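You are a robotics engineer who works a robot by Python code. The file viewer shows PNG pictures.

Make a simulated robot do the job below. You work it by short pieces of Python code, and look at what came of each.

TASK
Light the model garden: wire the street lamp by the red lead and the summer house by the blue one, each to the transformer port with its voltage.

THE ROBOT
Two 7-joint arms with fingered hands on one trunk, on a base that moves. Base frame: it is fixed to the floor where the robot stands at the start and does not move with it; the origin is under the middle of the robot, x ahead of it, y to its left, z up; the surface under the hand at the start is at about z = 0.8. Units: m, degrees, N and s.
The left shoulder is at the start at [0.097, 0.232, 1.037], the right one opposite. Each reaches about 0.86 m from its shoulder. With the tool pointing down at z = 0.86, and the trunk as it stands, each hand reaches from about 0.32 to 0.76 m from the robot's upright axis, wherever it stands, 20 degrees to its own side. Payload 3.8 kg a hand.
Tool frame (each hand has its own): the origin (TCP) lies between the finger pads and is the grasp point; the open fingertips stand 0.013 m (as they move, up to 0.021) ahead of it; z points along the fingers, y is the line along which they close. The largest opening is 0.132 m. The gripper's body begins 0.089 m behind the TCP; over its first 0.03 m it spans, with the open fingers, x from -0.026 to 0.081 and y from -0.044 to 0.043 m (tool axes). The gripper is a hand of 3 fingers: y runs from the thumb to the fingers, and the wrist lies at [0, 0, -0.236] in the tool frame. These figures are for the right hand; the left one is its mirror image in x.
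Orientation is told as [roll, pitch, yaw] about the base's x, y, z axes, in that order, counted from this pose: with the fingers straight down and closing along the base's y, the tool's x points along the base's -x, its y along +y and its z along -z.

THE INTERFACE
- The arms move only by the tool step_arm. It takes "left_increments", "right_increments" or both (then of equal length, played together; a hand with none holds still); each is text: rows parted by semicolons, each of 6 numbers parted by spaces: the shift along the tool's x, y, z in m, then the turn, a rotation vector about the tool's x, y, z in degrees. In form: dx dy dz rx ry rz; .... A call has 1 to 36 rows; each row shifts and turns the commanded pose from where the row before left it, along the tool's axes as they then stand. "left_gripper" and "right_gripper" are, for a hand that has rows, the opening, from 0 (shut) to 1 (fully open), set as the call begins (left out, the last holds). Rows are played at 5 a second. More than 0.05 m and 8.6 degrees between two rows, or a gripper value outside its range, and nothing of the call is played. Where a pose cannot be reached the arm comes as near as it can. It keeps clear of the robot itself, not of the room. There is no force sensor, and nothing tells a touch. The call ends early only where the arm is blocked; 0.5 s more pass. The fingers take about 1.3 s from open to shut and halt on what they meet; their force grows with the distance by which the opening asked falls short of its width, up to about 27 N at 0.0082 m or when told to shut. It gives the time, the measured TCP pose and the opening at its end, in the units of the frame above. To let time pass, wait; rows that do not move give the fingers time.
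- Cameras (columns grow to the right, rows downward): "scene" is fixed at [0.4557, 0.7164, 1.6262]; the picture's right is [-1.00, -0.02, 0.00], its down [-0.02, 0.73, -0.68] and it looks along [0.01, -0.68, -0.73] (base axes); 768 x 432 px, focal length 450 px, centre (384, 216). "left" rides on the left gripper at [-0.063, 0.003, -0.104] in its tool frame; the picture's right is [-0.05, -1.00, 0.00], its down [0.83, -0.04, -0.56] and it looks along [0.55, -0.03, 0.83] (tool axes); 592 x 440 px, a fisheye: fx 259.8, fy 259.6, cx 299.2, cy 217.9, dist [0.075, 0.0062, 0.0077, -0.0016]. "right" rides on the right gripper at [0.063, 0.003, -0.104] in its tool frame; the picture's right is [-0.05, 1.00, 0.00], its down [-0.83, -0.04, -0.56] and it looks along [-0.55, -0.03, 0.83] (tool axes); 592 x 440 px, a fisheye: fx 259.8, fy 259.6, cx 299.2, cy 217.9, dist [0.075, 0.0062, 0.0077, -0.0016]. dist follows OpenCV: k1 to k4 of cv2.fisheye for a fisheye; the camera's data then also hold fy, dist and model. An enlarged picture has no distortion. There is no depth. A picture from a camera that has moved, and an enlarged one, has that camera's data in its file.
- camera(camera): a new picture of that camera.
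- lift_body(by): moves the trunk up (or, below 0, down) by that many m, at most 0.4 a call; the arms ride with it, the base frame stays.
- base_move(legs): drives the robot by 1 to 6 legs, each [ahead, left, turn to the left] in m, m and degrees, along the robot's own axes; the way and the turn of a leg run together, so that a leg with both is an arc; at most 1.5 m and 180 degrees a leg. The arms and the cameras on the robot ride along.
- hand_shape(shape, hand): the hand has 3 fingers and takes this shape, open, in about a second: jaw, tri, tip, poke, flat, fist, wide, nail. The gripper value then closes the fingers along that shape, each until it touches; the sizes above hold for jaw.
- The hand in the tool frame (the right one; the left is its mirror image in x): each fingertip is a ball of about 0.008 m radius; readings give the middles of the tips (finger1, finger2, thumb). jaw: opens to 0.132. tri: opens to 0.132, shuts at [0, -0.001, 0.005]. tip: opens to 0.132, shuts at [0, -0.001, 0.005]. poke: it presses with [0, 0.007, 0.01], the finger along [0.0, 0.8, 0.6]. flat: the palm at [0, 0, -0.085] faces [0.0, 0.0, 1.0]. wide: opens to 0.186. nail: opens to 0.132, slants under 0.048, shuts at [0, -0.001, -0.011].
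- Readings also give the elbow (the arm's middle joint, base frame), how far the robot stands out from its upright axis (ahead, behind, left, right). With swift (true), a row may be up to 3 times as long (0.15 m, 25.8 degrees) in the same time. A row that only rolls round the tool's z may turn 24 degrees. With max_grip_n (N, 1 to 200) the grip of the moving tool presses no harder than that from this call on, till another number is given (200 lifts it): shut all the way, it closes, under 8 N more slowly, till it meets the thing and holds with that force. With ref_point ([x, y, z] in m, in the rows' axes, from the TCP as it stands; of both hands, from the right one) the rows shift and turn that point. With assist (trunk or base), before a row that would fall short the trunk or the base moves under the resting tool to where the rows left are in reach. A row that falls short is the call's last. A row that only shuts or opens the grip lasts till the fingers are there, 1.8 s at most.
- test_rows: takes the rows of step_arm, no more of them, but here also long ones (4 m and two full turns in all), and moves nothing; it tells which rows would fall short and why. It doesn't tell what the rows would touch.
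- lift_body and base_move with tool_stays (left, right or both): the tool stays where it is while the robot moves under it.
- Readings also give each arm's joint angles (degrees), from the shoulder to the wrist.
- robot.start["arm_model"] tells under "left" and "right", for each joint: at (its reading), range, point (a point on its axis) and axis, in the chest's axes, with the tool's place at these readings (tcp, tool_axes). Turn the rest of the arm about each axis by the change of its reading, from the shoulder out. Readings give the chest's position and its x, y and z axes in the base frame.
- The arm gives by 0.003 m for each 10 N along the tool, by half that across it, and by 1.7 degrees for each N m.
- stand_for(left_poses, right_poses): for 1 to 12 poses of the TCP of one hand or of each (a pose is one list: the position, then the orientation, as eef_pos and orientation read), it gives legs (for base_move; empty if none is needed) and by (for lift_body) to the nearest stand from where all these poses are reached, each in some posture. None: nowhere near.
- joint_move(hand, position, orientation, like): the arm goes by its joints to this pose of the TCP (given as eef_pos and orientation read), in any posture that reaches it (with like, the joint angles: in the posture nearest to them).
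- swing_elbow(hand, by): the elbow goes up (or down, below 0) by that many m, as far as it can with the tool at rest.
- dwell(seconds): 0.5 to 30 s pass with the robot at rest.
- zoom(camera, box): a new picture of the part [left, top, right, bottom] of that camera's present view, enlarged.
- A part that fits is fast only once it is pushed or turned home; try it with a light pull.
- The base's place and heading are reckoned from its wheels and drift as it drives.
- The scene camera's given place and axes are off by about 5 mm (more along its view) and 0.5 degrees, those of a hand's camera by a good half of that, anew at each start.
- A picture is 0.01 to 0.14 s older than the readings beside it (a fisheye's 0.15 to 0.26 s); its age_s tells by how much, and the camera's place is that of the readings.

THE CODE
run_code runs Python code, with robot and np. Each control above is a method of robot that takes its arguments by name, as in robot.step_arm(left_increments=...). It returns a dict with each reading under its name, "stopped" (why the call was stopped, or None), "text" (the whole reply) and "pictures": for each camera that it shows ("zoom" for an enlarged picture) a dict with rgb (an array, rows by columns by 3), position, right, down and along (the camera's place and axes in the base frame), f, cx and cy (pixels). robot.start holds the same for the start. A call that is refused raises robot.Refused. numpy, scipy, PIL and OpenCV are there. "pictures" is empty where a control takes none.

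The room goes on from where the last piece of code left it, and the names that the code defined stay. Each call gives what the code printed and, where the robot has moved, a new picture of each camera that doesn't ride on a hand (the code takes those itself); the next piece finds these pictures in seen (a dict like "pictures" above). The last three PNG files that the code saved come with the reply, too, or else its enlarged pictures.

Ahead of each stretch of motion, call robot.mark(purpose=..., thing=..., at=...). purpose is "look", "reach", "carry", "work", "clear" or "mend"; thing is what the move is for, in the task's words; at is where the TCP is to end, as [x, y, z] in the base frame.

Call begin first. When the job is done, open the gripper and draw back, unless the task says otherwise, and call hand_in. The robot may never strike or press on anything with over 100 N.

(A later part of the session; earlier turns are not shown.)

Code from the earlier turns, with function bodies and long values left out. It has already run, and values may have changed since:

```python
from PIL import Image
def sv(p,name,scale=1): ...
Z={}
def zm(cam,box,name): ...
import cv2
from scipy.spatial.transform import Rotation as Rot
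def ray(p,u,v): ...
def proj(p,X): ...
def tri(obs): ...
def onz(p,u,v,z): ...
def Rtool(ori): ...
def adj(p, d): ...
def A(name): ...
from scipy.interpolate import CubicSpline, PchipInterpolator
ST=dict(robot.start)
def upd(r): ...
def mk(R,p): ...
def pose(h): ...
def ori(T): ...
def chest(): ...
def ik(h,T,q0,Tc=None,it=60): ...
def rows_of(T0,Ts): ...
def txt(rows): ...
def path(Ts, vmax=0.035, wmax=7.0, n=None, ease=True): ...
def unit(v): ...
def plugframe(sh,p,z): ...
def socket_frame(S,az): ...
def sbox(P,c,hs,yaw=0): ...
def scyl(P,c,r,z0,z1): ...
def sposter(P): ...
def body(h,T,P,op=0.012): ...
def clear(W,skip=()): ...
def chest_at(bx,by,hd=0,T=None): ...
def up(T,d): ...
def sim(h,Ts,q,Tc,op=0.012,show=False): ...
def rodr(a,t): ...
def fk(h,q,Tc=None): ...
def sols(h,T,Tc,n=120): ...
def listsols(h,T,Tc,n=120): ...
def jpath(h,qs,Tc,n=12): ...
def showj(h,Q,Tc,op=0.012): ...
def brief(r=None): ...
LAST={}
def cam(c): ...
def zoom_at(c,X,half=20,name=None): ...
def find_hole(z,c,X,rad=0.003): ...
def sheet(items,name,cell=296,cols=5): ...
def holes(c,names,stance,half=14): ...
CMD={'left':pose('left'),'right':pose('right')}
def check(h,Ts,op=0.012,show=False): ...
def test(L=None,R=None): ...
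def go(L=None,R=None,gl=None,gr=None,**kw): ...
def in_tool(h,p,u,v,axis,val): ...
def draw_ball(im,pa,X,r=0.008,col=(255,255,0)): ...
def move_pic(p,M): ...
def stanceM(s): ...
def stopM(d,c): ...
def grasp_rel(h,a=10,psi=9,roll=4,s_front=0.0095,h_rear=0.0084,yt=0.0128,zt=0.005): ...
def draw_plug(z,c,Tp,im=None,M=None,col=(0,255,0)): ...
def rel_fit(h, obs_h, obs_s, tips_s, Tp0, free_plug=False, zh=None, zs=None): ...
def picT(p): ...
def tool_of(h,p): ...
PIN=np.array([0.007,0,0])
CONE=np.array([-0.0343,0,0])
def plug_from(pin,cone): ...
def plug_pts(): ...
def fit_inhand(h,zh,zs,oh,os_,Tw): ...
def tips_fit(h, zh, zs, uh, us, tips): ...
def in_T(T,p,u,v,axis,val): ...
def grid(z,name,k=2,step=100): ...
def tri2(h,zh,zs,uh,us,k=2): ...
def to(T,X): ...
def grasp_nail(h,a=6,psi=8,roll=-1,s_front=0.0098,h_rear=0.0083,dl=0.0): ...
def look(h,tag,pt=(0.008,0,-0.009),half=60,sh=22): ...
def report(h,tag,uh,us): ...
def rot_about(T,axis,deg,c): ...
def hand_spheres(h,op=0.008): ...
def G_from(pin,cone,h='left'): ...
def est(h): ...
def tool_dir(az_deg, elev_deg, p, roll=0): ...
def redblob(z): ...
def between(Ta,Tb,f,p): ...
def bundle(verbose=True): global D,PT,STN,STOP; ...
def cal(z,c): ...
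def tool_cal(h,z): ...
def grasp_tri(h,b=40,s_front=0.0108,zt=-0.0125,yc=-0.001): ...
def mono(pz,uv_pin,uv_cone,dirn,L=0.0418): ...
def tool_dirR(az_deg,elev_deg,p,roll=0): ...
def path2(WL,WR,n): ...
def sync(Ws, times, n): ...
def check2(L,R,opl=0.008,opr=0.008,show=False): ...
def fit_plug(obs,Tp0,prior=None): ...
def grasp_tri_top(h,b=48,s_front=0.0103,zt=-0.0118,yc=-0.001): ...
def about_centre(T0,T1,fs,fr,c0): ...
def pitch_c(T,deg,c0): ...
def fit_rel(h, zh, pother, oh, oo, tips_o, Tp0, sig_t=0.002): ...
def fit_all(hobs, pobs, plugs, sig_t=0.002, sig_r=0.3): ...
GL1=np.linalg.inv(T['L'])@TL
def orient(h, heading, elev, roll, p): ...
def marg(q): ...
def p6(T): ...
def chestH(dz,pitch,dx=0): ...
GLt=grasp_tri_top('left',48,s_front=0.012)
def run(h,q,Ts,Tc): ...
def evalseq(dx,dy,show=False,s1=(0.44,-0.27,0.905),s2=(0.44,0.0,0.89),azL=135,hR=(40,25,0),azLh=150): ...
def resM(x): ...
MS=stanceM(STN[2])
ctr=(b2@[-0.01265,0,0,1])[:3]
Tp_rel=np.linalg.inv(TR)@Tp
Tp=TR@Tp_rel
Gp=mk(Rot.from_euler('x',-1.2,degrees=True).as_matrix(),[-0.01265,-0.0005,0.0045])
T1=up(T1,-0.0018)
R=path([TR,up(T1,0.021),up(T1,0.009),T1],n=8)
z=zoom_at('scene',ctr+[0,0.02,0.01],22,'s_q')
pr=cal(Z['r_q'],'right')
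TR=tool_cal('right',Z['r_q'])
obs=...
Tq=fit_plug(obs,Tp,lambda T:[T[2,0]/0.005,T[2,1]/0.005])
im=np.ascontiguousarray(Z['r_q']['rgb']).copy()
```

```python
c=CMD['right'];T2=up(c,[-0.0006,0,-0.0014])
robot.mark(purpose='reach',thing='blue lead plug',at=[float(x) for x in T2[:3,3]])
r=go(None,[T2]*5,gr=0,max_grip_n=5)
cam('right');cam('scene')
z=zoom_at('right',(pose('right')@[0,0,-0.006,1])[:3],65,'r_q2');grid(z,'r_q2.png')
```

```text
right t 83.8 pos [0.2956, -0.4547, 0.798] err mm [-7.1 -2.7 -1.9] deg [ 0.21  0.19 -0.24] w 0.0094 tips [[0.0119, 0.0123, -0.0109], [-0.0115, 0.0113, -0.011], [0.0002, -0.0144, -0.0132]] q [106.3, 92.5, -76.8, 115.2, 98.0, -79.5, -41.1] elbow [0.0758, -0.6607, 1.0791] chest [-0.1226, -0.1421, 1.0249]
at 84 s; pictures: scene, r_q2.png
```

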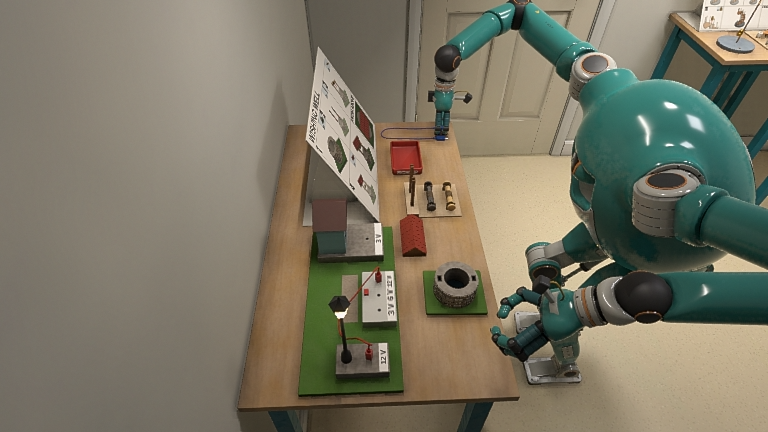

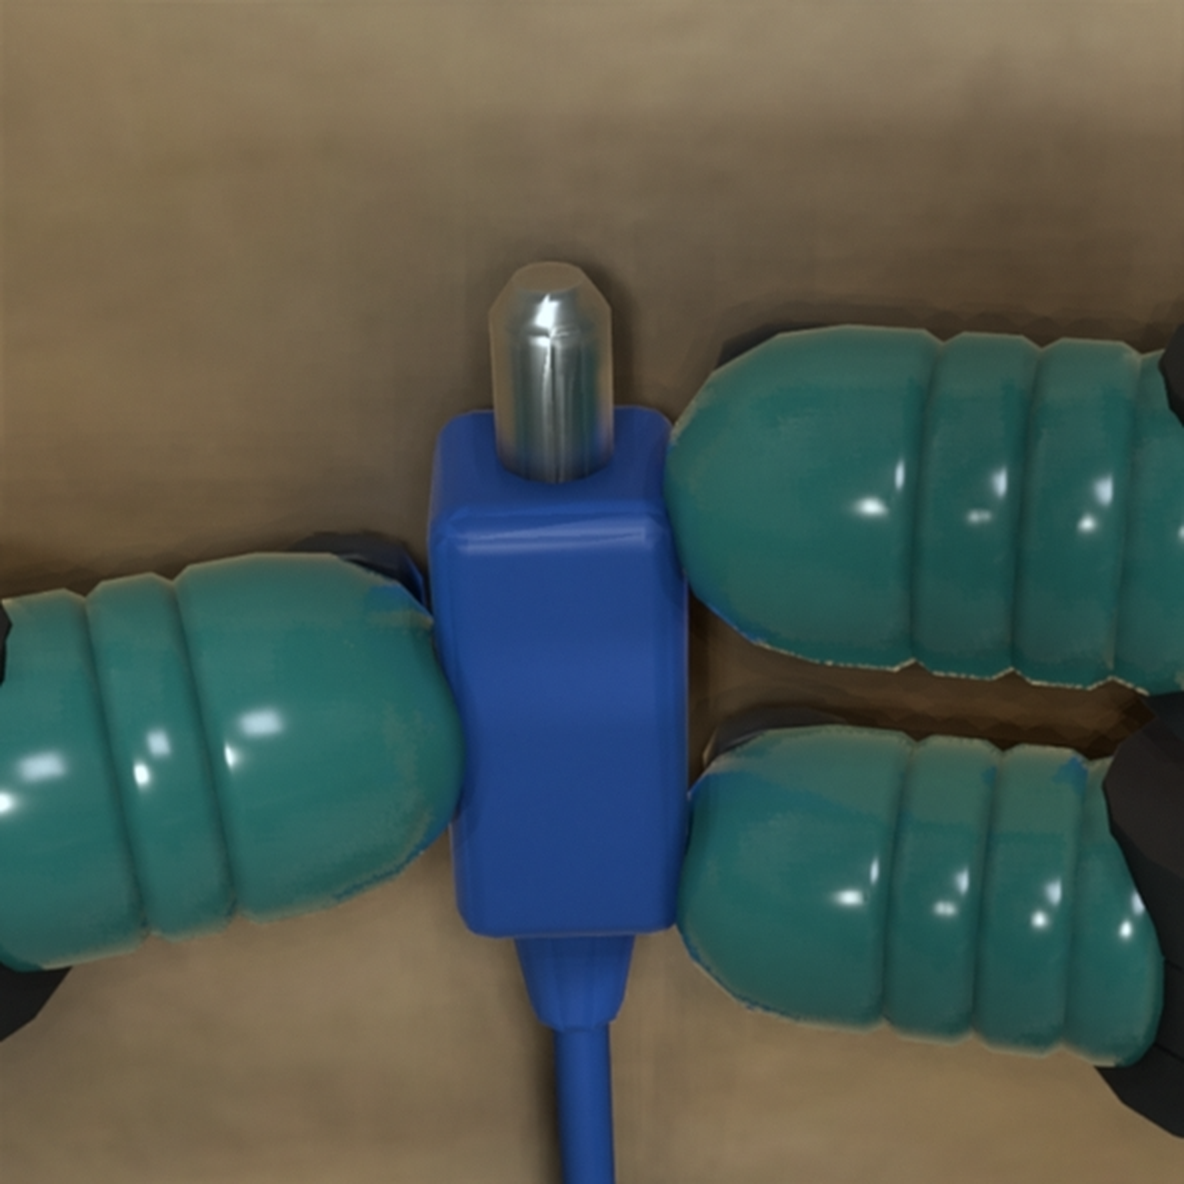

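```python
c=CMD['right'];cl=CMD['left']
def Rh(phi,pitch,p): return mk(Rot.from_euler('x',phi,degrees=True).as_matrix()@Rot.from_euler('y',-pitch,degrees=True).as_matrix()@c[:3,:3],p)
Hh=Rh(52,12,[0.275,-0.405,1.205]);print(Hh.round(2))
zs=np.cumsum([0.005,0.008,0.011,0.016,0.022,0.028,0.032,0.034,0.034,0.033,0.031,0.028,0.024,0.02,0.017,0.015,0.013,0.012,0.01,0.007,0.004,0.002]);zs*= (1.205-c[2,3])/zs[-1]
u=zs/zs[-1]
fx=PchipInterpolator([0,0.06,0.35,0.8,1],[c[0,3],c[0,3],0.305,0.277,0.275]);fy=PchipInterpolator([0,0.06,0.75,1],[c[1,3],c[1,3],-0.406,-0.405]);fr=PchipInterpolator([0,0.07,0.5,0.95,1],[0,0,0.5,1,1])
R=[between(c,Hh,float(np.clip(fr(v),0,1)),[fx(v),fy(v),c[2,3]+z]) for v,z in zip(u,zs)]
TG=socket_frame([0.315,-0.405,0.88],132)@GLt
SO=up(TG,-TG[:3,2]*0.06+np.array([-0.02,0.022,0.0]))
print(TG[:3,3],SO[:3,3])
L=path([cl,between(cl,SO,0.3,[0.26,0.1,0.955]),between(cl,SO,0.75,[0.25,-0.17,0.955]),SO],n=len(R))
check2(L,R,0.028,0.01,True);test(L,R)
```

```text
[[-0.98  0.02  0.21  0.28]
 [ 0.18  0.59  0.78 -0.4 ]
 [-0.11  0.8  -0.59  1.2 ]
 [ 0.    0.    0.    1.  ]]
[ 0.3216 -0.4108  0.893 ] [ 0.2718 -0.3557  0.9332]
[0.27  0.308 0.938] [ 105.  146.  -84.  131.  -67.   27. -103.] [ 0.303 -0.452  0.805] [107.  91. -76. 114.  98. -81. -41.] 0.354 0.772
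[0.269 0.295 0.939] [ 104.  146.  -82.  133.  -69.   26. -100.] [ 0.303 -0.452  0.813] [108.  92. -76. 114.  99. -82. -41.] 0.354 0.758
[0.268 0.273 0.942] [101. 145. -79. 136. -71.  25. -96.] [ 0.303 -0.452  0.824] [109.  92. -75. 114. 100. -83. -41.] 0.355 0.736
[0.267 0.243 0.945] [ 98. 145. -74. 140. -75.  25. -88.] [ 0.303 -0.452  0.84 ] [111.  92. -74. 113. 101. -85. -42.] 0.355 0.704
[0.265 0.206 0.949] [ 95. 144. -67. 144. -81.  24. -77.] [ 0.303 -0.45   0.862] [112.  93. -73. 113. 104. -87. -42.] 0.355 0.663
[0.263 0.168 0.952] [ 73. 147. -48. 144. -69.  14. -80.] [ 0.304 -0.446  0.89 ] [114.  95. -71. 111. 108. -87. -44.] 0.357 0.618
[0.261 0.13  0.954] [ 64. 147. -35. 144. -69.  13. -73.] [ 0.305 -0.44   0.922] [116.  97. -69. 110. 114. -87. -46.] 0.358 0.572
[0.26  0.092 0.955] [ 55. 147. -22. 144. -75.  14. -60.] [ 0.305 -0.432  0.956] [117.  99. -67. 108. 120. -86. -48.] 0.359 0.526
[0.258 0.054 0.955] [ 47. 147.  -8. 144. -85.  15. -44.] [ 0.301 -0.423  0.989] [118. 101. -65. 106. 126. -85. -48.] 0.36 0.481
[0.256 0.016 0.955] [ -37.  117.   90.  144. -105.   56.  -34.] [ 0.294 -0.416  1.022] [120. 103. -63. 105. 131. -84. -48.] 0.361 0.439
[ 0.254 -0.022  0.955] [ -36.  125.   90.  144. -108.   57.  -26.] [ 0.287 -0.411  1.053] [121. 105. -61. 104. 136. -83. -48.] 0.342 0.402
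[ 0.253 -0.06   0.955] [ -35.  132.   90.  144. -111.   59.  -19.] [ 0.282 -0.407  1.081] [122. 107. -60. 103. 141. -82. -49.] 0.318 0.37
[ 0.251 -0.098  0.955] [ -35.  139.   90.  143. -114.   60.  -13.] [ 0.278 -0.406  1.105] [122. 108. -59. 102. 145. -81. -49.] 0.293 0.343
[ 0.25  -0.136  0.955] [ -34.  147.   91.  139. -115.   60.  -11.] [ 0.277 -0.406  1.125] [123. 108. -59. 100. 147. -81. -49.] 0.268 0.32
[ 0.25  -0.174  0.955] [ -20.  147.   77.  137. -113.   48.   -9.] [ 0.276 -0.405  1.142] [124. 108. -58.  98. 148. -82. -48.] 0.241 0.299
[ 0.251 -0.212  0.953] [ -21.  147.   77.  135. -113.   44.  -10.] [ 0.276 -0.405  1.157] [125. 107. -57.  97. 149. -82. -47.] 0.215 0.282
[ 0.255 -0.25   0.95 ] [ -22.  147.   77.  132. -113.   42.  -11.] [ 0.275 -0.405  1.17 ] [126. 106. -56.  95. 149. -84. -46.] 0.19 0.271
[ 0.26  -0.286  0.945] [ -24.  147.   77.  130. -113.   39.  -11.] [ 0.275 -0.405  1.182] [128. 105. -55.  93. 148. -85. -44.] 0.171 0.266
[ 0.265 -0.316  0.94 ] [ -25.  147.   77.  128. -114.   37.  -12.] [ 0.275 -0.405  1.192] [129. 103. -55.  92. 148. -86. -43.] 0.159 0.268
[ 0.268 -0.338  0.936] [ -26.  147.   77.  127. -114.   36.  -13.] [ 0.275 -0.405  1.199] [130. 102. -54.  90. 147. -88. -42.] 0.152 0.271
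[ 0.271 -0.35   0.934] [ -26.  147.   77.  127. -114.   35.  -13.] [ 0.275 -0.405  1.203] [130. 102. -54.  90. 147. -88. -41.] 0.148 0.274
[ 0.272 -0.356  0.933] [ -27.  147.   77.  126. -114.   34.  -13.] [ 0.275 -0.405  1.205] [131. 102. -54.  89. 147. -89. -41.] 0.147 0.276
min gap between arms 0.147 TCP distance max 0.772
left n 22 sim [ -27.  147.   77.  126. -114.   34.  -13.] 0.202 [0.135  0.2647 1.1514] {'fing': ('well', 0.085), 'hand': ('well', 0.149), 'arm': ('well', 0.248)}
  step max 0.038 2.0
right n 22 sim [131. 102. -54.  89. 147. -89. -41.] 0.0001 [ 0.0202 -0.6657  1.1393] {'fing': ('tray', 0.057), 'hand': ('table', 0.078), 'arm': ('table', 0.201)}
  step max 0.035 6.9
['left hand would fall short: row 5, 6, 7, 8, 9, 10, 11, 12, 13 (row 5: joint 2, 4 at its end (1 is at the shoulder); short by 0.012 m and 0.0 degrees; another posture of the arm reaches the last pose; with assist the robot looks for a place from which the rows are in reach)']
at 84 s; pictures: scene
```

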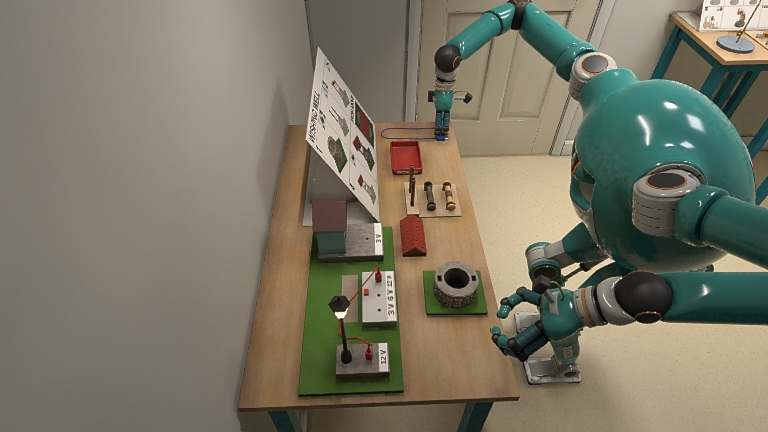

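```python
SO=up(TG,-TG[:3,2]*0.06+np.array([-0.012,0.018,0.0]))
L=path([cl,between(cl,SO,0.25,[0.335,0.19,0.955]),between(cl,SO,0.55,[0.36,0.0,0.965]),between(cl,SO,0.85,[0.325,-0.2,0.96]),SO],n=len(R))
check2(L,R,0.028,0.01,True);test(L,R)
```

```text
[0.274 0.308 0.938] [ 105.  145.  -84.  131.  -67.   27. -103.] [ 0.303 -0.452  0.805] [107.  91. -76. 114.  98. -81. -41.] 0.354 0.772
[0.282 0.297 0.94 ] [ 103.  143.  -81.  131.  -69.   27. -100.] [ 0.303 -0.452  0.813] [108.  92. -76. 114.  99. -82. -41.] 0.354 0.76
[0.295 0.278 0.943] [101. 140. -77. 132. -72.  26. -95.] [ 0.303 -0.452  0.824] [109.  92. -75. 114. 100. -83. -41.] 0.355 0.74
[0.311 0.25  0.948] [ 98. 136. -72. 132. -76.  27. -87.] [ 0.303 -0.452  0.84 ] [111.  92. -74. 113. 101. -85. -42.] 0.355 0.71
[0.327 0.215 0.953] [ 96. 130. -65. 132. -82.  30. -78.] [ 0.303 -0.45   0.862] [112.  93. -73. 113. 104. -87. -42.] 0.355 0.672
[0.338 0.179 0.956] [ 95. 125. -60. 133. -88.  34. -70.] [ 0.304 -0.446  0.89 ] [114.  95. -71. 111. 108. -87. -44.] 0.355 0.629
[0.345 0.14  0.959] [ 95. 118. -55. 134. -93.  39. -62.] [ 0.305 -0.44   0.922] [116.  97. -69. 110. 114. -87. -46.] 0.355 0.582
[0.352 0.101 0.962] [ 96. 110. -51. 134. -98.  45. -56.] [ 0.305 -0.432  0.956] [117.  99. -67. 108. 120. -86. -48.] 0.354 0.534
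[0.357 0.06  0.964] [  98.  102.  -49.  134. -102.   52.  -51.] [ 0.301 -0.423  0.989] [118. 101. -65. 106. 126. -85. -48.] 0.354 0.488
[0.36  0.02  0.965] [ 100.   93.  -49.  134. -105.   58.  -47.] [ 0.294 -0.416  1.022] [120. 103. -63. 105. 131. -84. -48.] 0.354 0.445
[ 0.359 -0.019  0.965] [ 103.   85.  -50.  133. -108.   63.  -44.] [ 0.287 -0.411  1.053] [121. 105. -61. 104. 136. -83. -48.] 0.334 0.408
[ 0.355 -0.059  0.965] [ 106.   77.  -51.  133. -111.   67.  -40.] [ 0.282 -0.407  1.081] [122. 107. -60. 103. 141. -82. -49.] 0.308 0.375
[ 0.348 -0.098  0.964] [ 109.   70.  -53.  132. -113.   71.  -37.] [ 0.278 -0.406  1.105] [122. 108. -59. 102. 145. -81. -49.] 0.286 0.346
[ 0.34  -0.137  0.962] [ 112.   63.  -55.  130. -116.   73.  -34.] [ 0.277 -0.406  1.125] [123. 108. -59. 100. 147. -81. -49.] 0.265 0.32
[ 0.33  -0.176  0.961] [ 114.   56.  -57.  128. -118.   75.  -32.] [ 0.276 -0.405  1.142] [124. 108. -58.  98. 148. -82. -48.] 0.238 0.297
[ 0.322 -0.215  0.959] [ 116.   50.  -58.  125. -120.   77.  -30.] [ 0.276 -0.405  1.157] [125. 107. -57.  97. 149. -82. -47.] 0.21 0.278
[ 0.312 -0.253  0.955] [ 118.   43.  -60.  122. -122.   78.  -28.] [ 0.275 -0.405  1.17 ] [126. 106. -56.  95. 149. -84. -46.] 0.184 0.266
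[ 0.302 -0.29   0.948] [ 119.   37.  -62.  119. -125.   78.  -26.] [ 0.275 -0.405  1.182] [128. 105. -55.  93. 148. -85. -44.] 0.164 0.262
[ 0.293 -0.32   0.942] [ 120.   32.  -64.  115. -126.   78.  -25.] [ 0.275 -0.405  1.192] [129. 103. -55.  92. 148. -86. -43.] 0.152 0.264
[ 0.286 -0.342  0.937] [ 121.   28.  -65.  113. -128.   78.  -24.] [ 0.275 -0.405  1.199] [130. 102. -54.  90. 147. -88. -42.] 0.146 0.269
[ 0.282 -0.354  0.934] [ 121.   26.  -65.  111. -128.   78.  -24.] [ 0.275 -0.405  1.203] [130. 102. -54.  90. 147. -88. -41.] 0.144 0.273
[ 0.28  -0.36   0.933] [ 122.   25.  -66.  110. -129.   77.  -24.] [ 0.275 -0.405  1.205] [131. 102. -54.  89. 147. -89. -41.] 0.143 0.276
min gap between arms 0.143 TCP distance max 0.772
left n 22 sim [ 122.   25.  -66.  110. -129.   77.  -24.] 0.0001 [0.2472 0.0536 1.0443] {'fing': ('posts', 0.061), 'hand': ('posts', 0.131), 'arm': ('well', 0.131)}
  step max 0.041 2.2
right n 22 sim [131. 102. -54.  89. 147. -89. -41.] 0.0001 [ 0.0202 -0.6657  1.1393] {'fing': ('tray', 0.057), 'hand': ('table', 0.078), 'arm': ('table', 0.201)}
  step max 0.035 6.9
['every row is in reach']
at 84 s; pictures: scene
```

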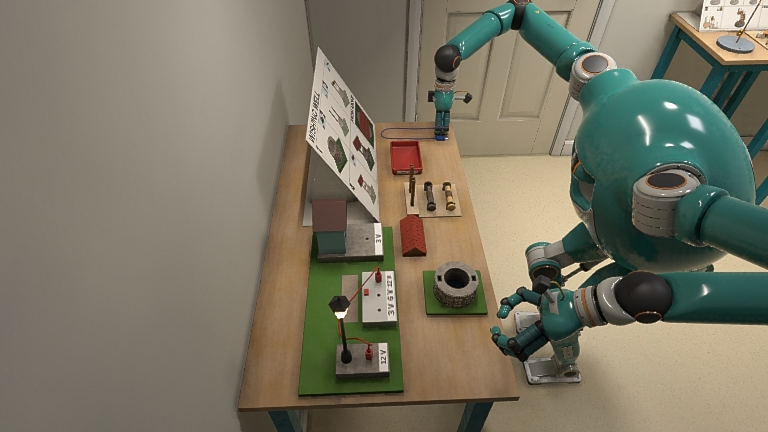

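```python
robot.mark(purpose='carry',thing='blue lead',at=[float(x) for x in R[-1][:3,3]])
r=go(L,R)
cam('left');cam('right');cam('scene')
Image.fromarray(LAST['left']['rgb']).save('l.png');Image.fromarray(LAST['right']['rgb']).save('r.png')
z=zoom_at('scene',[0.31,-0.405,1.03],80,'s_ov')
```

```text
left t 88.6 pos [0.2735, -0.3638, 0.9328] err mm [-6.3 -4.1 -0.4] deg [ 0.13  0.3  -0.05] w 0.027 tips [[-0.012, 0.0222, -0.0111], [0.0123, 0.0222, -0.0122], [-0.0003, -0.0227, -0.0119]] q [123.0, 24.4, -67.0, 110.2, -128.1, 77.0, -22.1] elbow [0.2469, 0.0481, 1.0538] chest [-0.1225, -0.1403, 1.0243]
right t 88.6 pos [0.2699, -0.4105, 1.2024] err mm [-5.1 -5.5 -2.6] deg [ 0.18  0.06 -0.19] w 0.0094 tips [[0.0119, 0.0123, -0.0109], [-0.0115, 0.0113, -0.011], [0.0002, -0.0144, -0.0132]] q [129.9, 103.3, -53.9, 90.2, 147.7, -88.5, -41.6] elbow [0.0113, -0.6701, 1.1356] chest [-0.1225, -0.1403, 1.0243]
at 90 s; pictures: scene, l.png, r.png, s_ov.png
```

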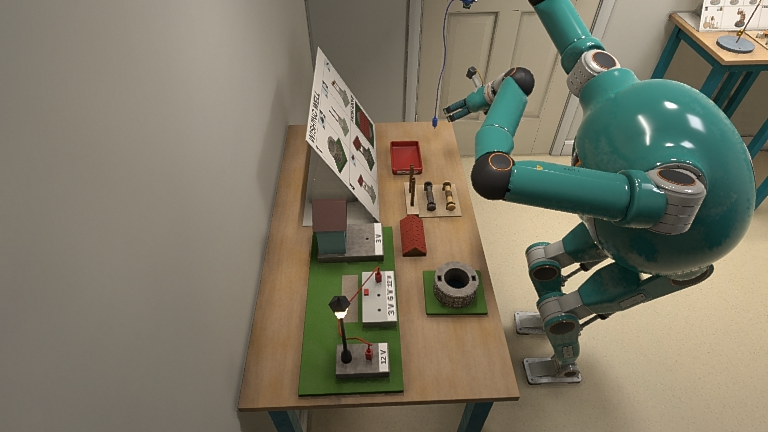

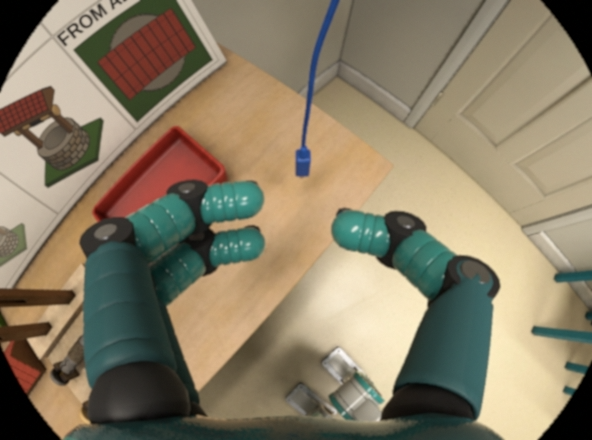

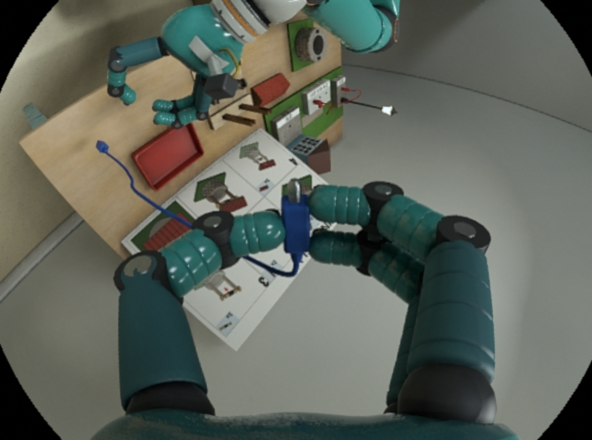

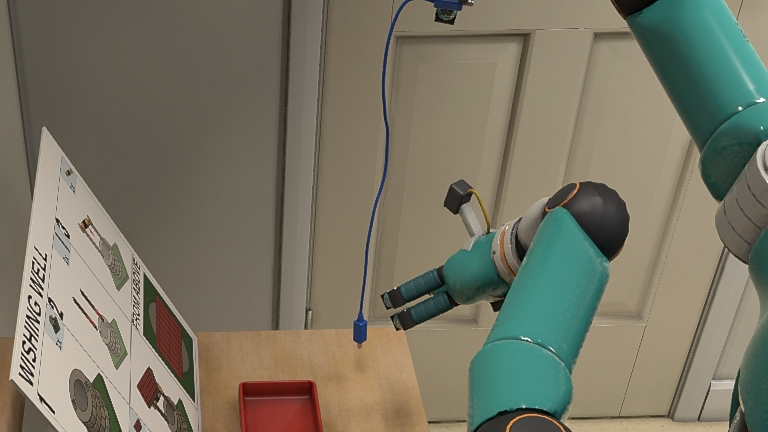

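```python
def bluepos(c,uv,half):
    p=cam(c);a=p['rgb'].astype(int);m=(a[...,2]-a[...,0]>45)&(a[...,2]-a[...,1]>25)
    y0,y1,x0,x1=uv[1]-half,uv[1]+half,uv[0]-half,uv[0]+half
    mm=cv2.morphologyEx(m[y0:y1,x0:x1].astype(np.uint8),cv2.MORPH_OPEN,np.ones((5,5),np.uint8));ys,xs=np.nonzero(mm)
    return np.array([xs.mean()+x0,ys.mean()+y0])
for i in range(3): print(bluepos('left',(302,165),25).round(1),bluepos('scene',(435,122),12).round(1))
X,e=tri([(cal(LAST['left'],'left'),*bluepos('left',(302,165),25)),(cal(LAST['scene'],'scene'),*bluepos('scene',(435,122),12))]);print(X,e)
Xr=np.linalg.inv(MS)@np.r_[X,1]
z=zoom_at('left',Xr[:3],30,'l_h');grid(z,'l_h.png')
z=zoom_at('right',Xr[:3],20,'r_h');grid(z,'r_h.png')
z=zoom_at('scene',X+[-0.025,0.02,0.025],22,'s_h');grid(z,'s_h.png')
```

```text
code110:5: RuntimeWarning: Mean of empty slice.
  return np.array([xs.mean()+x0,ys.mean()+y0])
numpy/_core/_methods.py:144: RuntimeWarning: invalid value encountered in scalar divide
  ret = ret.dtype.type(ret / rcount)
[299.3 150.1] [nan nan]
[299.3 150.1] [nan nan]
[299.3 150.1] [nan nan]
[nan nan nan] [nan nan]
Traceback (most recent call last):
  File "code110", line 9, in <module>
    z=zoom_at('left',Xr[:3],30,'l_h');grid(z,'l_h.png')
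  File "code17", line 8, in zoom_at
    box=[int(max(0,round(u-hw))),int(max(0,round(v-half))),int(min(W,round(u+hw))),int(min(H,round(v+half)))]
                   ~~~~~^^^^^^
ValueError: cannot convert float NaN to integer
at 90 s; pictures: none, as the robot has not moved
```

```python
cam('left');cam('right');cam('scene')
z=zm('left',[269,122,329,182],'l_h');grid(z,'l_h.png')
z=zm('right',[72,118,128,174],'r_h');grid(z,'r_h.png')
z=zm('scene',[408,94,486,138],'s_h');grid(z,'s_h.png')
```

```text
at 90 s; pictures: l_h.png, r_h.png, s_h.png
```

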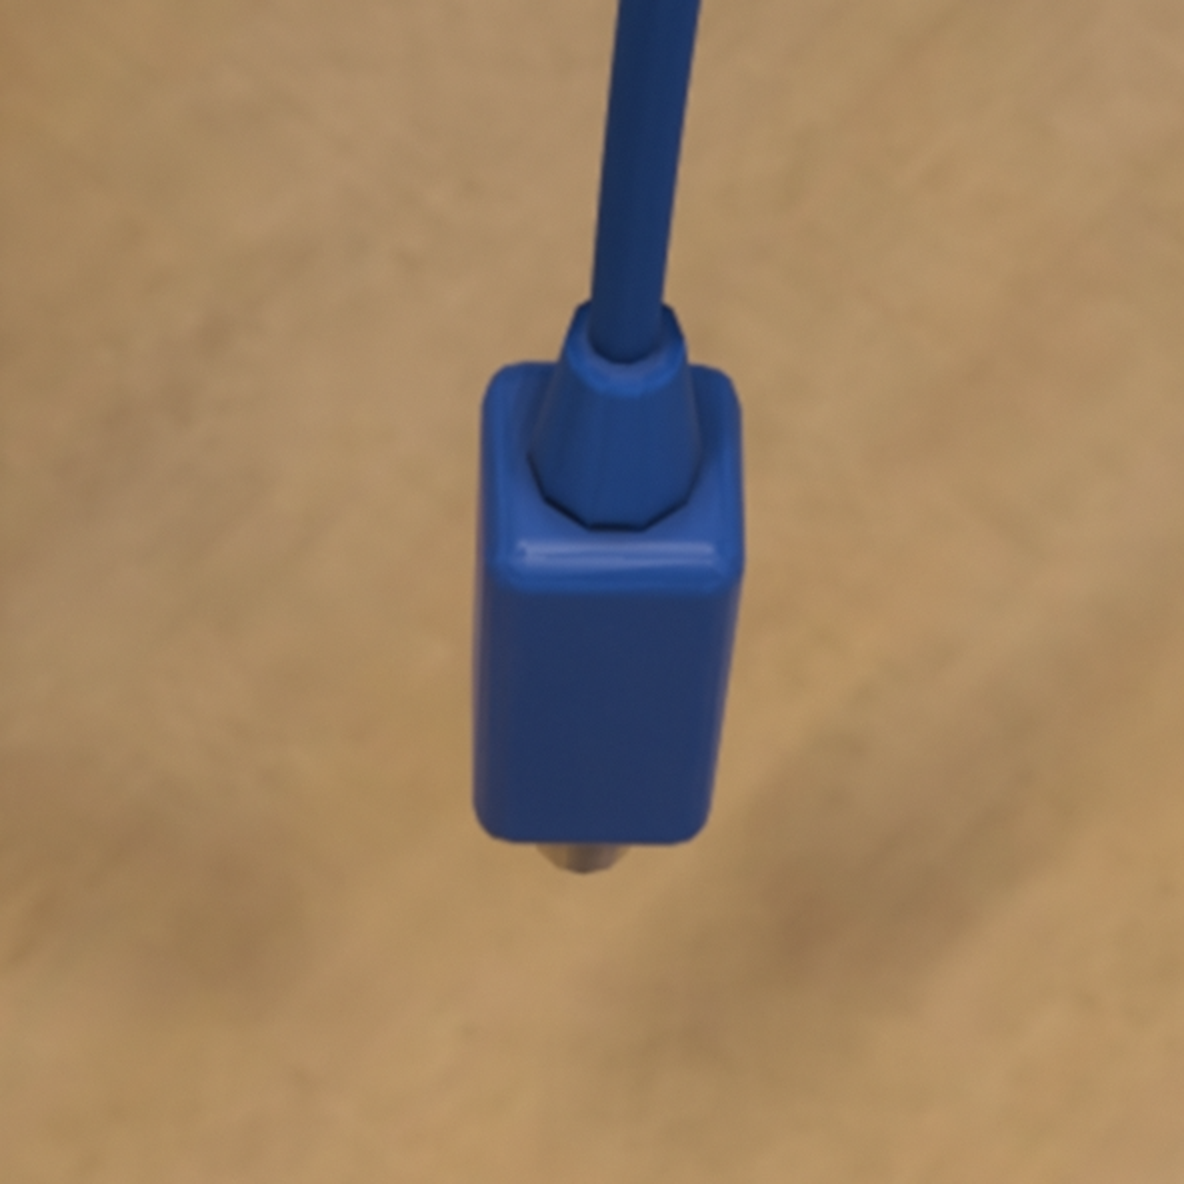

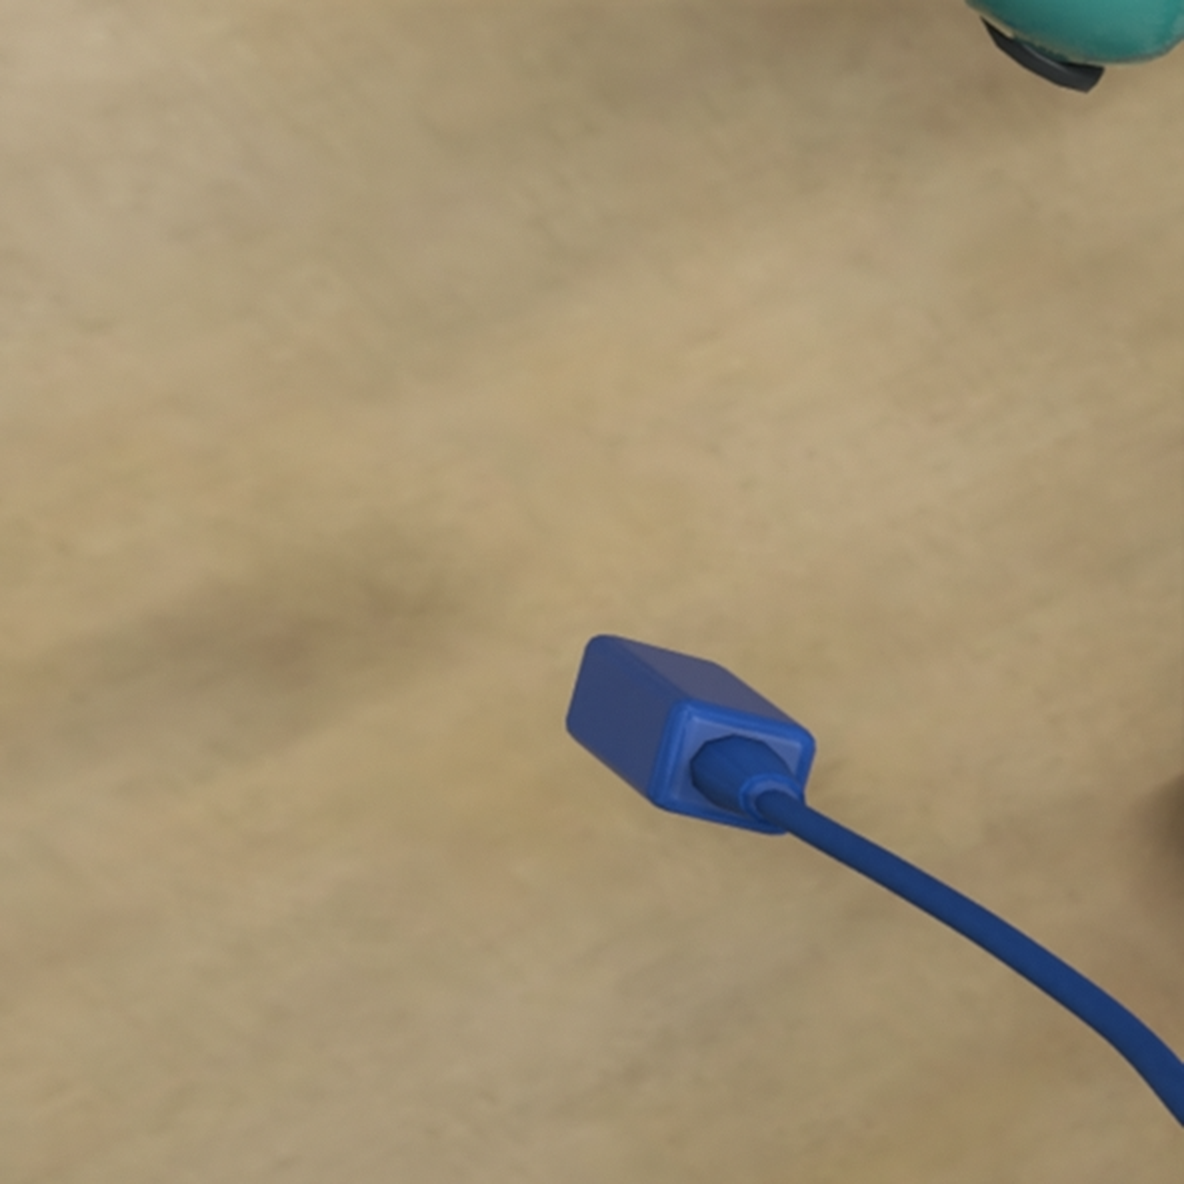

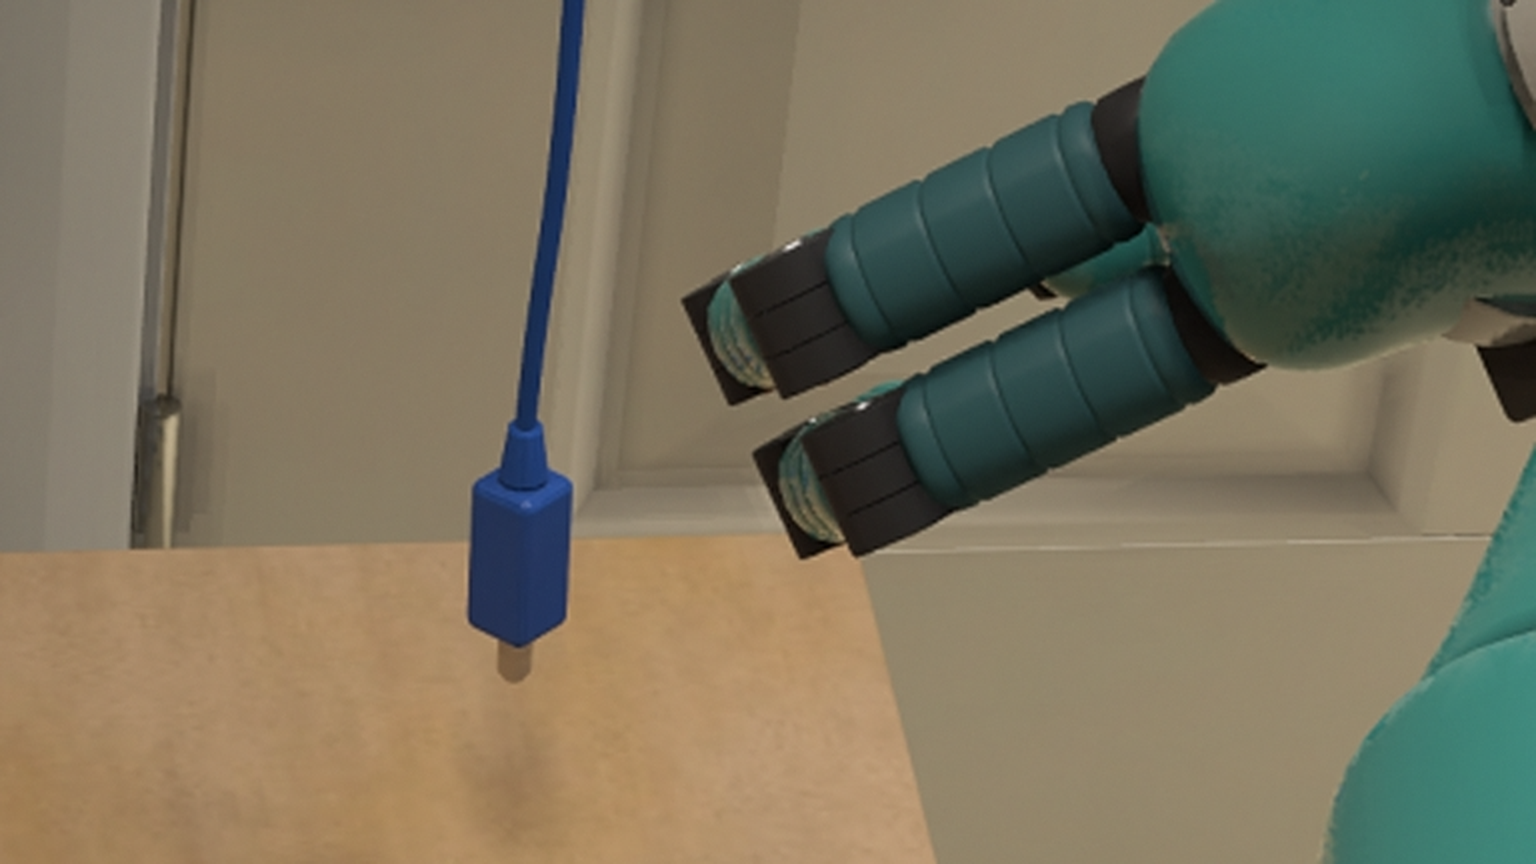

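```python
X0,e=tri([(cal(Z['l_h'],'left'),613/2,470/2),(cal(Z['s_h'],'scene'),522/2,483/2)]);print(X0,e)
T0=socket_frame(X0-[0,0,0.0253],132)
b=0.0055
pob=[('B','left',Z['l_h'],CONE,626,345,2),('B','left',Z['l_h'],[-0.0253,0,0],613,470,2),('B','left',Z['l_h'],[-0.0003,0,-0.0057],591,842,2),('B','left',Z['l_h'],[-0.0250,0,-0.0056],611,577,3),
('B','left',Z['l_h'],[-0.0247,b,-b],487,570,4),('B','left',Z['l_h'],[-0.0247,-b,-b],738,578,4),('B','left',Z['l_h'],[-0.0247,b,b],492,372,4),('B','left',Z['l_h'],[-0.0247,-b,b],732,378,4),
('B','right',Z['r_h'],[-0.0253,0,0],733,768,2),('B','right',Z['r_h'],CONE,772,797,2),
('B','scene',Z['s_h'],CONE,526,426,1),('B','scene',Z['s_h'],PIN,514,668,1),('B','scene',Z['s_h'],[-0.025,b,-b],523,507,1.5),('B','scene',Z['s_h'],[-0.0003,b,-b],520,645,1),('B','scene',Z['s_h'],[-0.025,b,b],473,487,1.5),('B','scene',Z['s_h'],[-0.025,-b,-b],572,480,1.5)]
M,T=fit_all([],pob,{'B':T0})
TB=T['B'];print(TB.round(4),np.degrees(np.arctan2(-TB[1,2],-TB[0,2])))
TL=M['left']@tool_cal('left',Z['l_h']);print(TL[:3,3],CMD['left'][:3,3])
ps=cal(Z['s_h'],'scene')
for X in([0.012,0.0222+0.0215,-0.0185],[-0.012,0.0222+0.0215,-0.0185],[0,-0.0227,-0.012]): print((proj(ps,(TL@np.r_[X,1])[:3])*2).round())
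print(GLt.round(4));print(GL1.round(4))
TG=TB@GLt
print(TG[:3,3],'plug in tool now',(np.linalg.inv(TL)@TB@[-0.02,0,0,1]).round(4))
```

```text
[ 0.3243 -0.4121  0.8727] [0.0019 0.0019]
res [] [-0.4  0.5  0.2 -1.2 -0.4  1.1  0.6 -0.   0.7  0.8 -0.3  0.4  0.1 -0.8 -0.  -0.9  0.6  0.2 -0.6 -0.3 -0.6  0.4  0.3 -2.2  0.7  0.5 -0.5  2.6 -0.8 -1.7  0.8
 -0. ]
left [-2.9  0.2  1.1] [ 0.08  0.22 -0.06]
right [-1.1 -0.2 -0.5] [-0.03  0.16  0.01]
scene [ 0.1  0.  -0. ] [ 0.   -0.03  0.04]
[[-0.0374  0.7157  0.6974  0.3228]
 [ 0.0467  0.6983 -0.7142 -0.4133]
 [-0.9982  0.0058 -0.0595  0.8451]
 [ 0.      0.      0.      1.    ]] 134.31473189556183
[ 0.2763 -0.3594  0.9343] [ 0.2798 -0.3597  0.9332]
[813. 481.]
[739. 320.]
[1072.  237.]
[[ 0.7431  0.      0.6691 -0.013 ]
 [ 0.      1.      0.      0.001 ]
 [-0.6691  0.      0.7431  0.0088]
 [ 0.      0.      0.      1.    ]]
[[ 0.7658 -0.0941  0.6362 -0.012 ]
 [ 0.065   0.9955  0.069   0.0021]
 [-0.6398 -0.0115  0.7684  0.0093]
 [ 0.      0.      0.      1.    ]]
[ 0.3301 -0.4194  0.8576] plug in tool now [ 0.0023 -0.0015  0.1001  1.    ]
at 90 s; pictures: none, as the robot has not moved
```

```python
def cordmask(p):
    a=p['rgb'].astype(int);return (a[...,2]-a[...,0]>30)&(a[...,2]-a[...,1]>12)
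zs_=zm('scene',[330,0,560,130],'s_c');zr_=zm('right',[80,120,300,300],'r_c')
ps=cal(zs_,'scene');prr=move_pic(cal(zr_,'right'),M['right'])
ms=cordmask(zs_);mr=cordmask(zr_);dt=cv2.distanceTransform((~mr).astype(np.uint8),cv2.DIST_L2,5)
pts=[];yprev=-0.413
v0=int(proj(ps,(TB@np.r_[CONE,1])[:3])[1])
for v in range(v0-5,20,-18):
    xs=np.nonzero(ms[v])[0]
    if not len(xs): continue
    o,d=ray(ps,xs.mean(),v);best=None
    for y in np.arange(yprev-0.015,yprev+0.015,0.0005):
        X=o+d*(y-o[1])/d[1];u2,v2=proj(prr,X)
        if 0<=u2<dt.shape[1] and 0<=v2<dt.shape[0]:
            s_=dt[int(v2),int(u2)]+abs(y-yprev)*30
            if best is None or s_<best[0]: best=(s_,X)
    if best: pts.append(best[1]);yprev=best[1][1];print(best[1].round(3),round(best[0],1),(np.linalg.inv(TB)@np.r_[best[1],1])[:3].round(3))
pts=np.array(pts)
for b_ in(48,52):
    TG=TB@grasp_tri_top('left',b_,s_front=0.0113);S=hand_spheres('left',0.028)[36:];Wd=S[:,:3]@TG[:3,:3].T+TG[:3,3]
    print(b_,(np.linalg.norm(Wd[:,None]-pts[None],axis=2)-S[:,3:4]).min(1).round(3))
```

```text
[ 0.323 -0.414  0.886] 0.0 [-0.041  0.    -0.001]
[ 0.323 -0.415  0.904] 0.0 [-0.058 -0.001 -0.002]
[ 0.322 -0.415  0.922] 0.0 [-0.076 -0.001 -0.004]
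[ 0.322 -0.415  0.939] 0.0 [-0.094 -0.002 -0.005]
[ 0.322 -0.416  0.956] 0.0 [-0.111 -0.001 -0.006]
[ 0.321 -0.418  0.972] 0.1 [-0.127 -0.004 -0.006]
[ 0.318 -0.42   0.987] 0.1 [-0.142 -0.007 -0.007]
[ 0.316 -0.422  1.002] 0.1 [-0.157 -0.01  -0.007]
[ 0.313 -0.426  1.017] 0.1 [-0.172 -0.015 -0.008]
[ 0.309 -0.43   1.031] 0.1 [-0.185 -0.02  -0.009]
[ 0.308 -0.432  1.045] 0.1 [-0.2   -0.023 -0.009]
[ 0.309 -0.432  1.06 ] 0.0 [-0.215 -0.022 -0.009]
[ 0.309 -0.432  1.075] 0.0 [-0.23  -0.022 -0.009]
[ 0.312 -0.431  1.091] 0.0 [-0.246 -0.018 -0.009]
[ 0.316 -0.427  1.107] 0.1 [-0.262 -0.013 -0.01 ]
[ 0.318 -0.427  1.122] 8.0 [-0.277 -0.011 -0.01 ]
[ 0.318 -0.432  1.134] 35.1 [-0.289 -0.015 -0.007]
[ 0.32  -0.417  1.154] 39.8 [-0.308 -0.003 -0.018]
[ 0.319 -0.418  1.166] 10.4 [-0.321 -0.005 -0.018]
[ 0.316 -0.42   1.179] 0.0 [-0.333 -0.008 -0.02 ]
48 [0.038 0.055 0.036 0.054 0.039 0.056 0.06  0.076 0.091 0.107 0.122 0.006 0.033 0.078 0.092]
52 [0.042 0.06  0.041 0.059 0.043 0.061 0.067 0.083 0.1   0.116 0.132 0.013 0.041 0.081 0.096]
at 90 s; pictures: s_c.png, r_c.png
```

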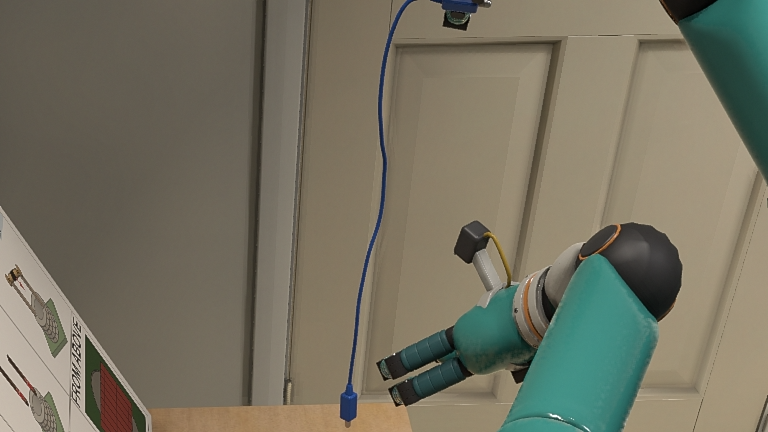

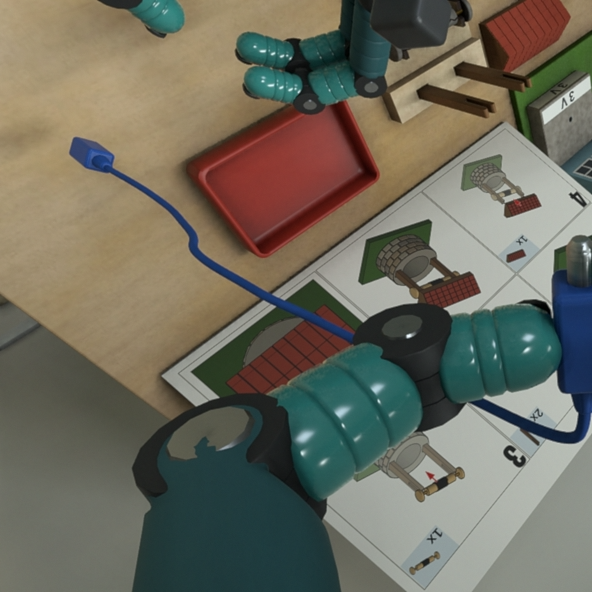

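```python
GLt=grasp_tri_top('left',50,s_front=0.011)
CMD['left']=TL.copy();TG=TB@GLt
L=path([TL,up(TG,-TG[:3,2]*0.03),TG],n=8)
check('left',L,0.028)
if test(L,None):
    robot.mark(purpose='reach',thing='hanging blue lead plug',at=[float(x) for x in TG[:3,3]])
    r=go(L,None)
    cam('left');cam('right');cam('scene')
    Xr=(np.linalg.inv(MS)@TB@[-0.018,0,0,1])[:3]
    z=zoom_at('left',Xr,65,'l_i');grid(z,'l_i.png')
    z=zoom_at('right',Xr,30,'r_i');grid(z,'r_i.png')
    z=zoom_at('scene',Xr,22,'s_i');grid(z,'s_i.png')
```

```text
left n 8 sim [ 119.   14.  -73.   89. -134.   67.  -27.] 0.0001 [0.2356 0.0004 1.0113] {'fing': ('tray', 0.031), 'hand': ('table', 0.094), 'arm': ('winch', 0.127)}
['every row is in reach']
left t 92.3 pos [0.3282, -0.4247, 0.8557] err mm [-2.1 -5.1 -1.5] deg [-0.17 -0.27 -0.06] w 0.027 tips [[-0.012, 0.0222, -0.0111], [0.0123, 0.0222, -0.0122], [-0.0003, -0.0227, -0.0119]] q [119.1, 13.6, -73.7, 89.0, -134.7, 66.9, -27.0] elbow [0.2367, -0.0063, 1.0114] chest [-0.1225, -0.1402, 1.0243]
at 92 s; pictures: scene, l_i.png, r_i.png, s_i.png
```

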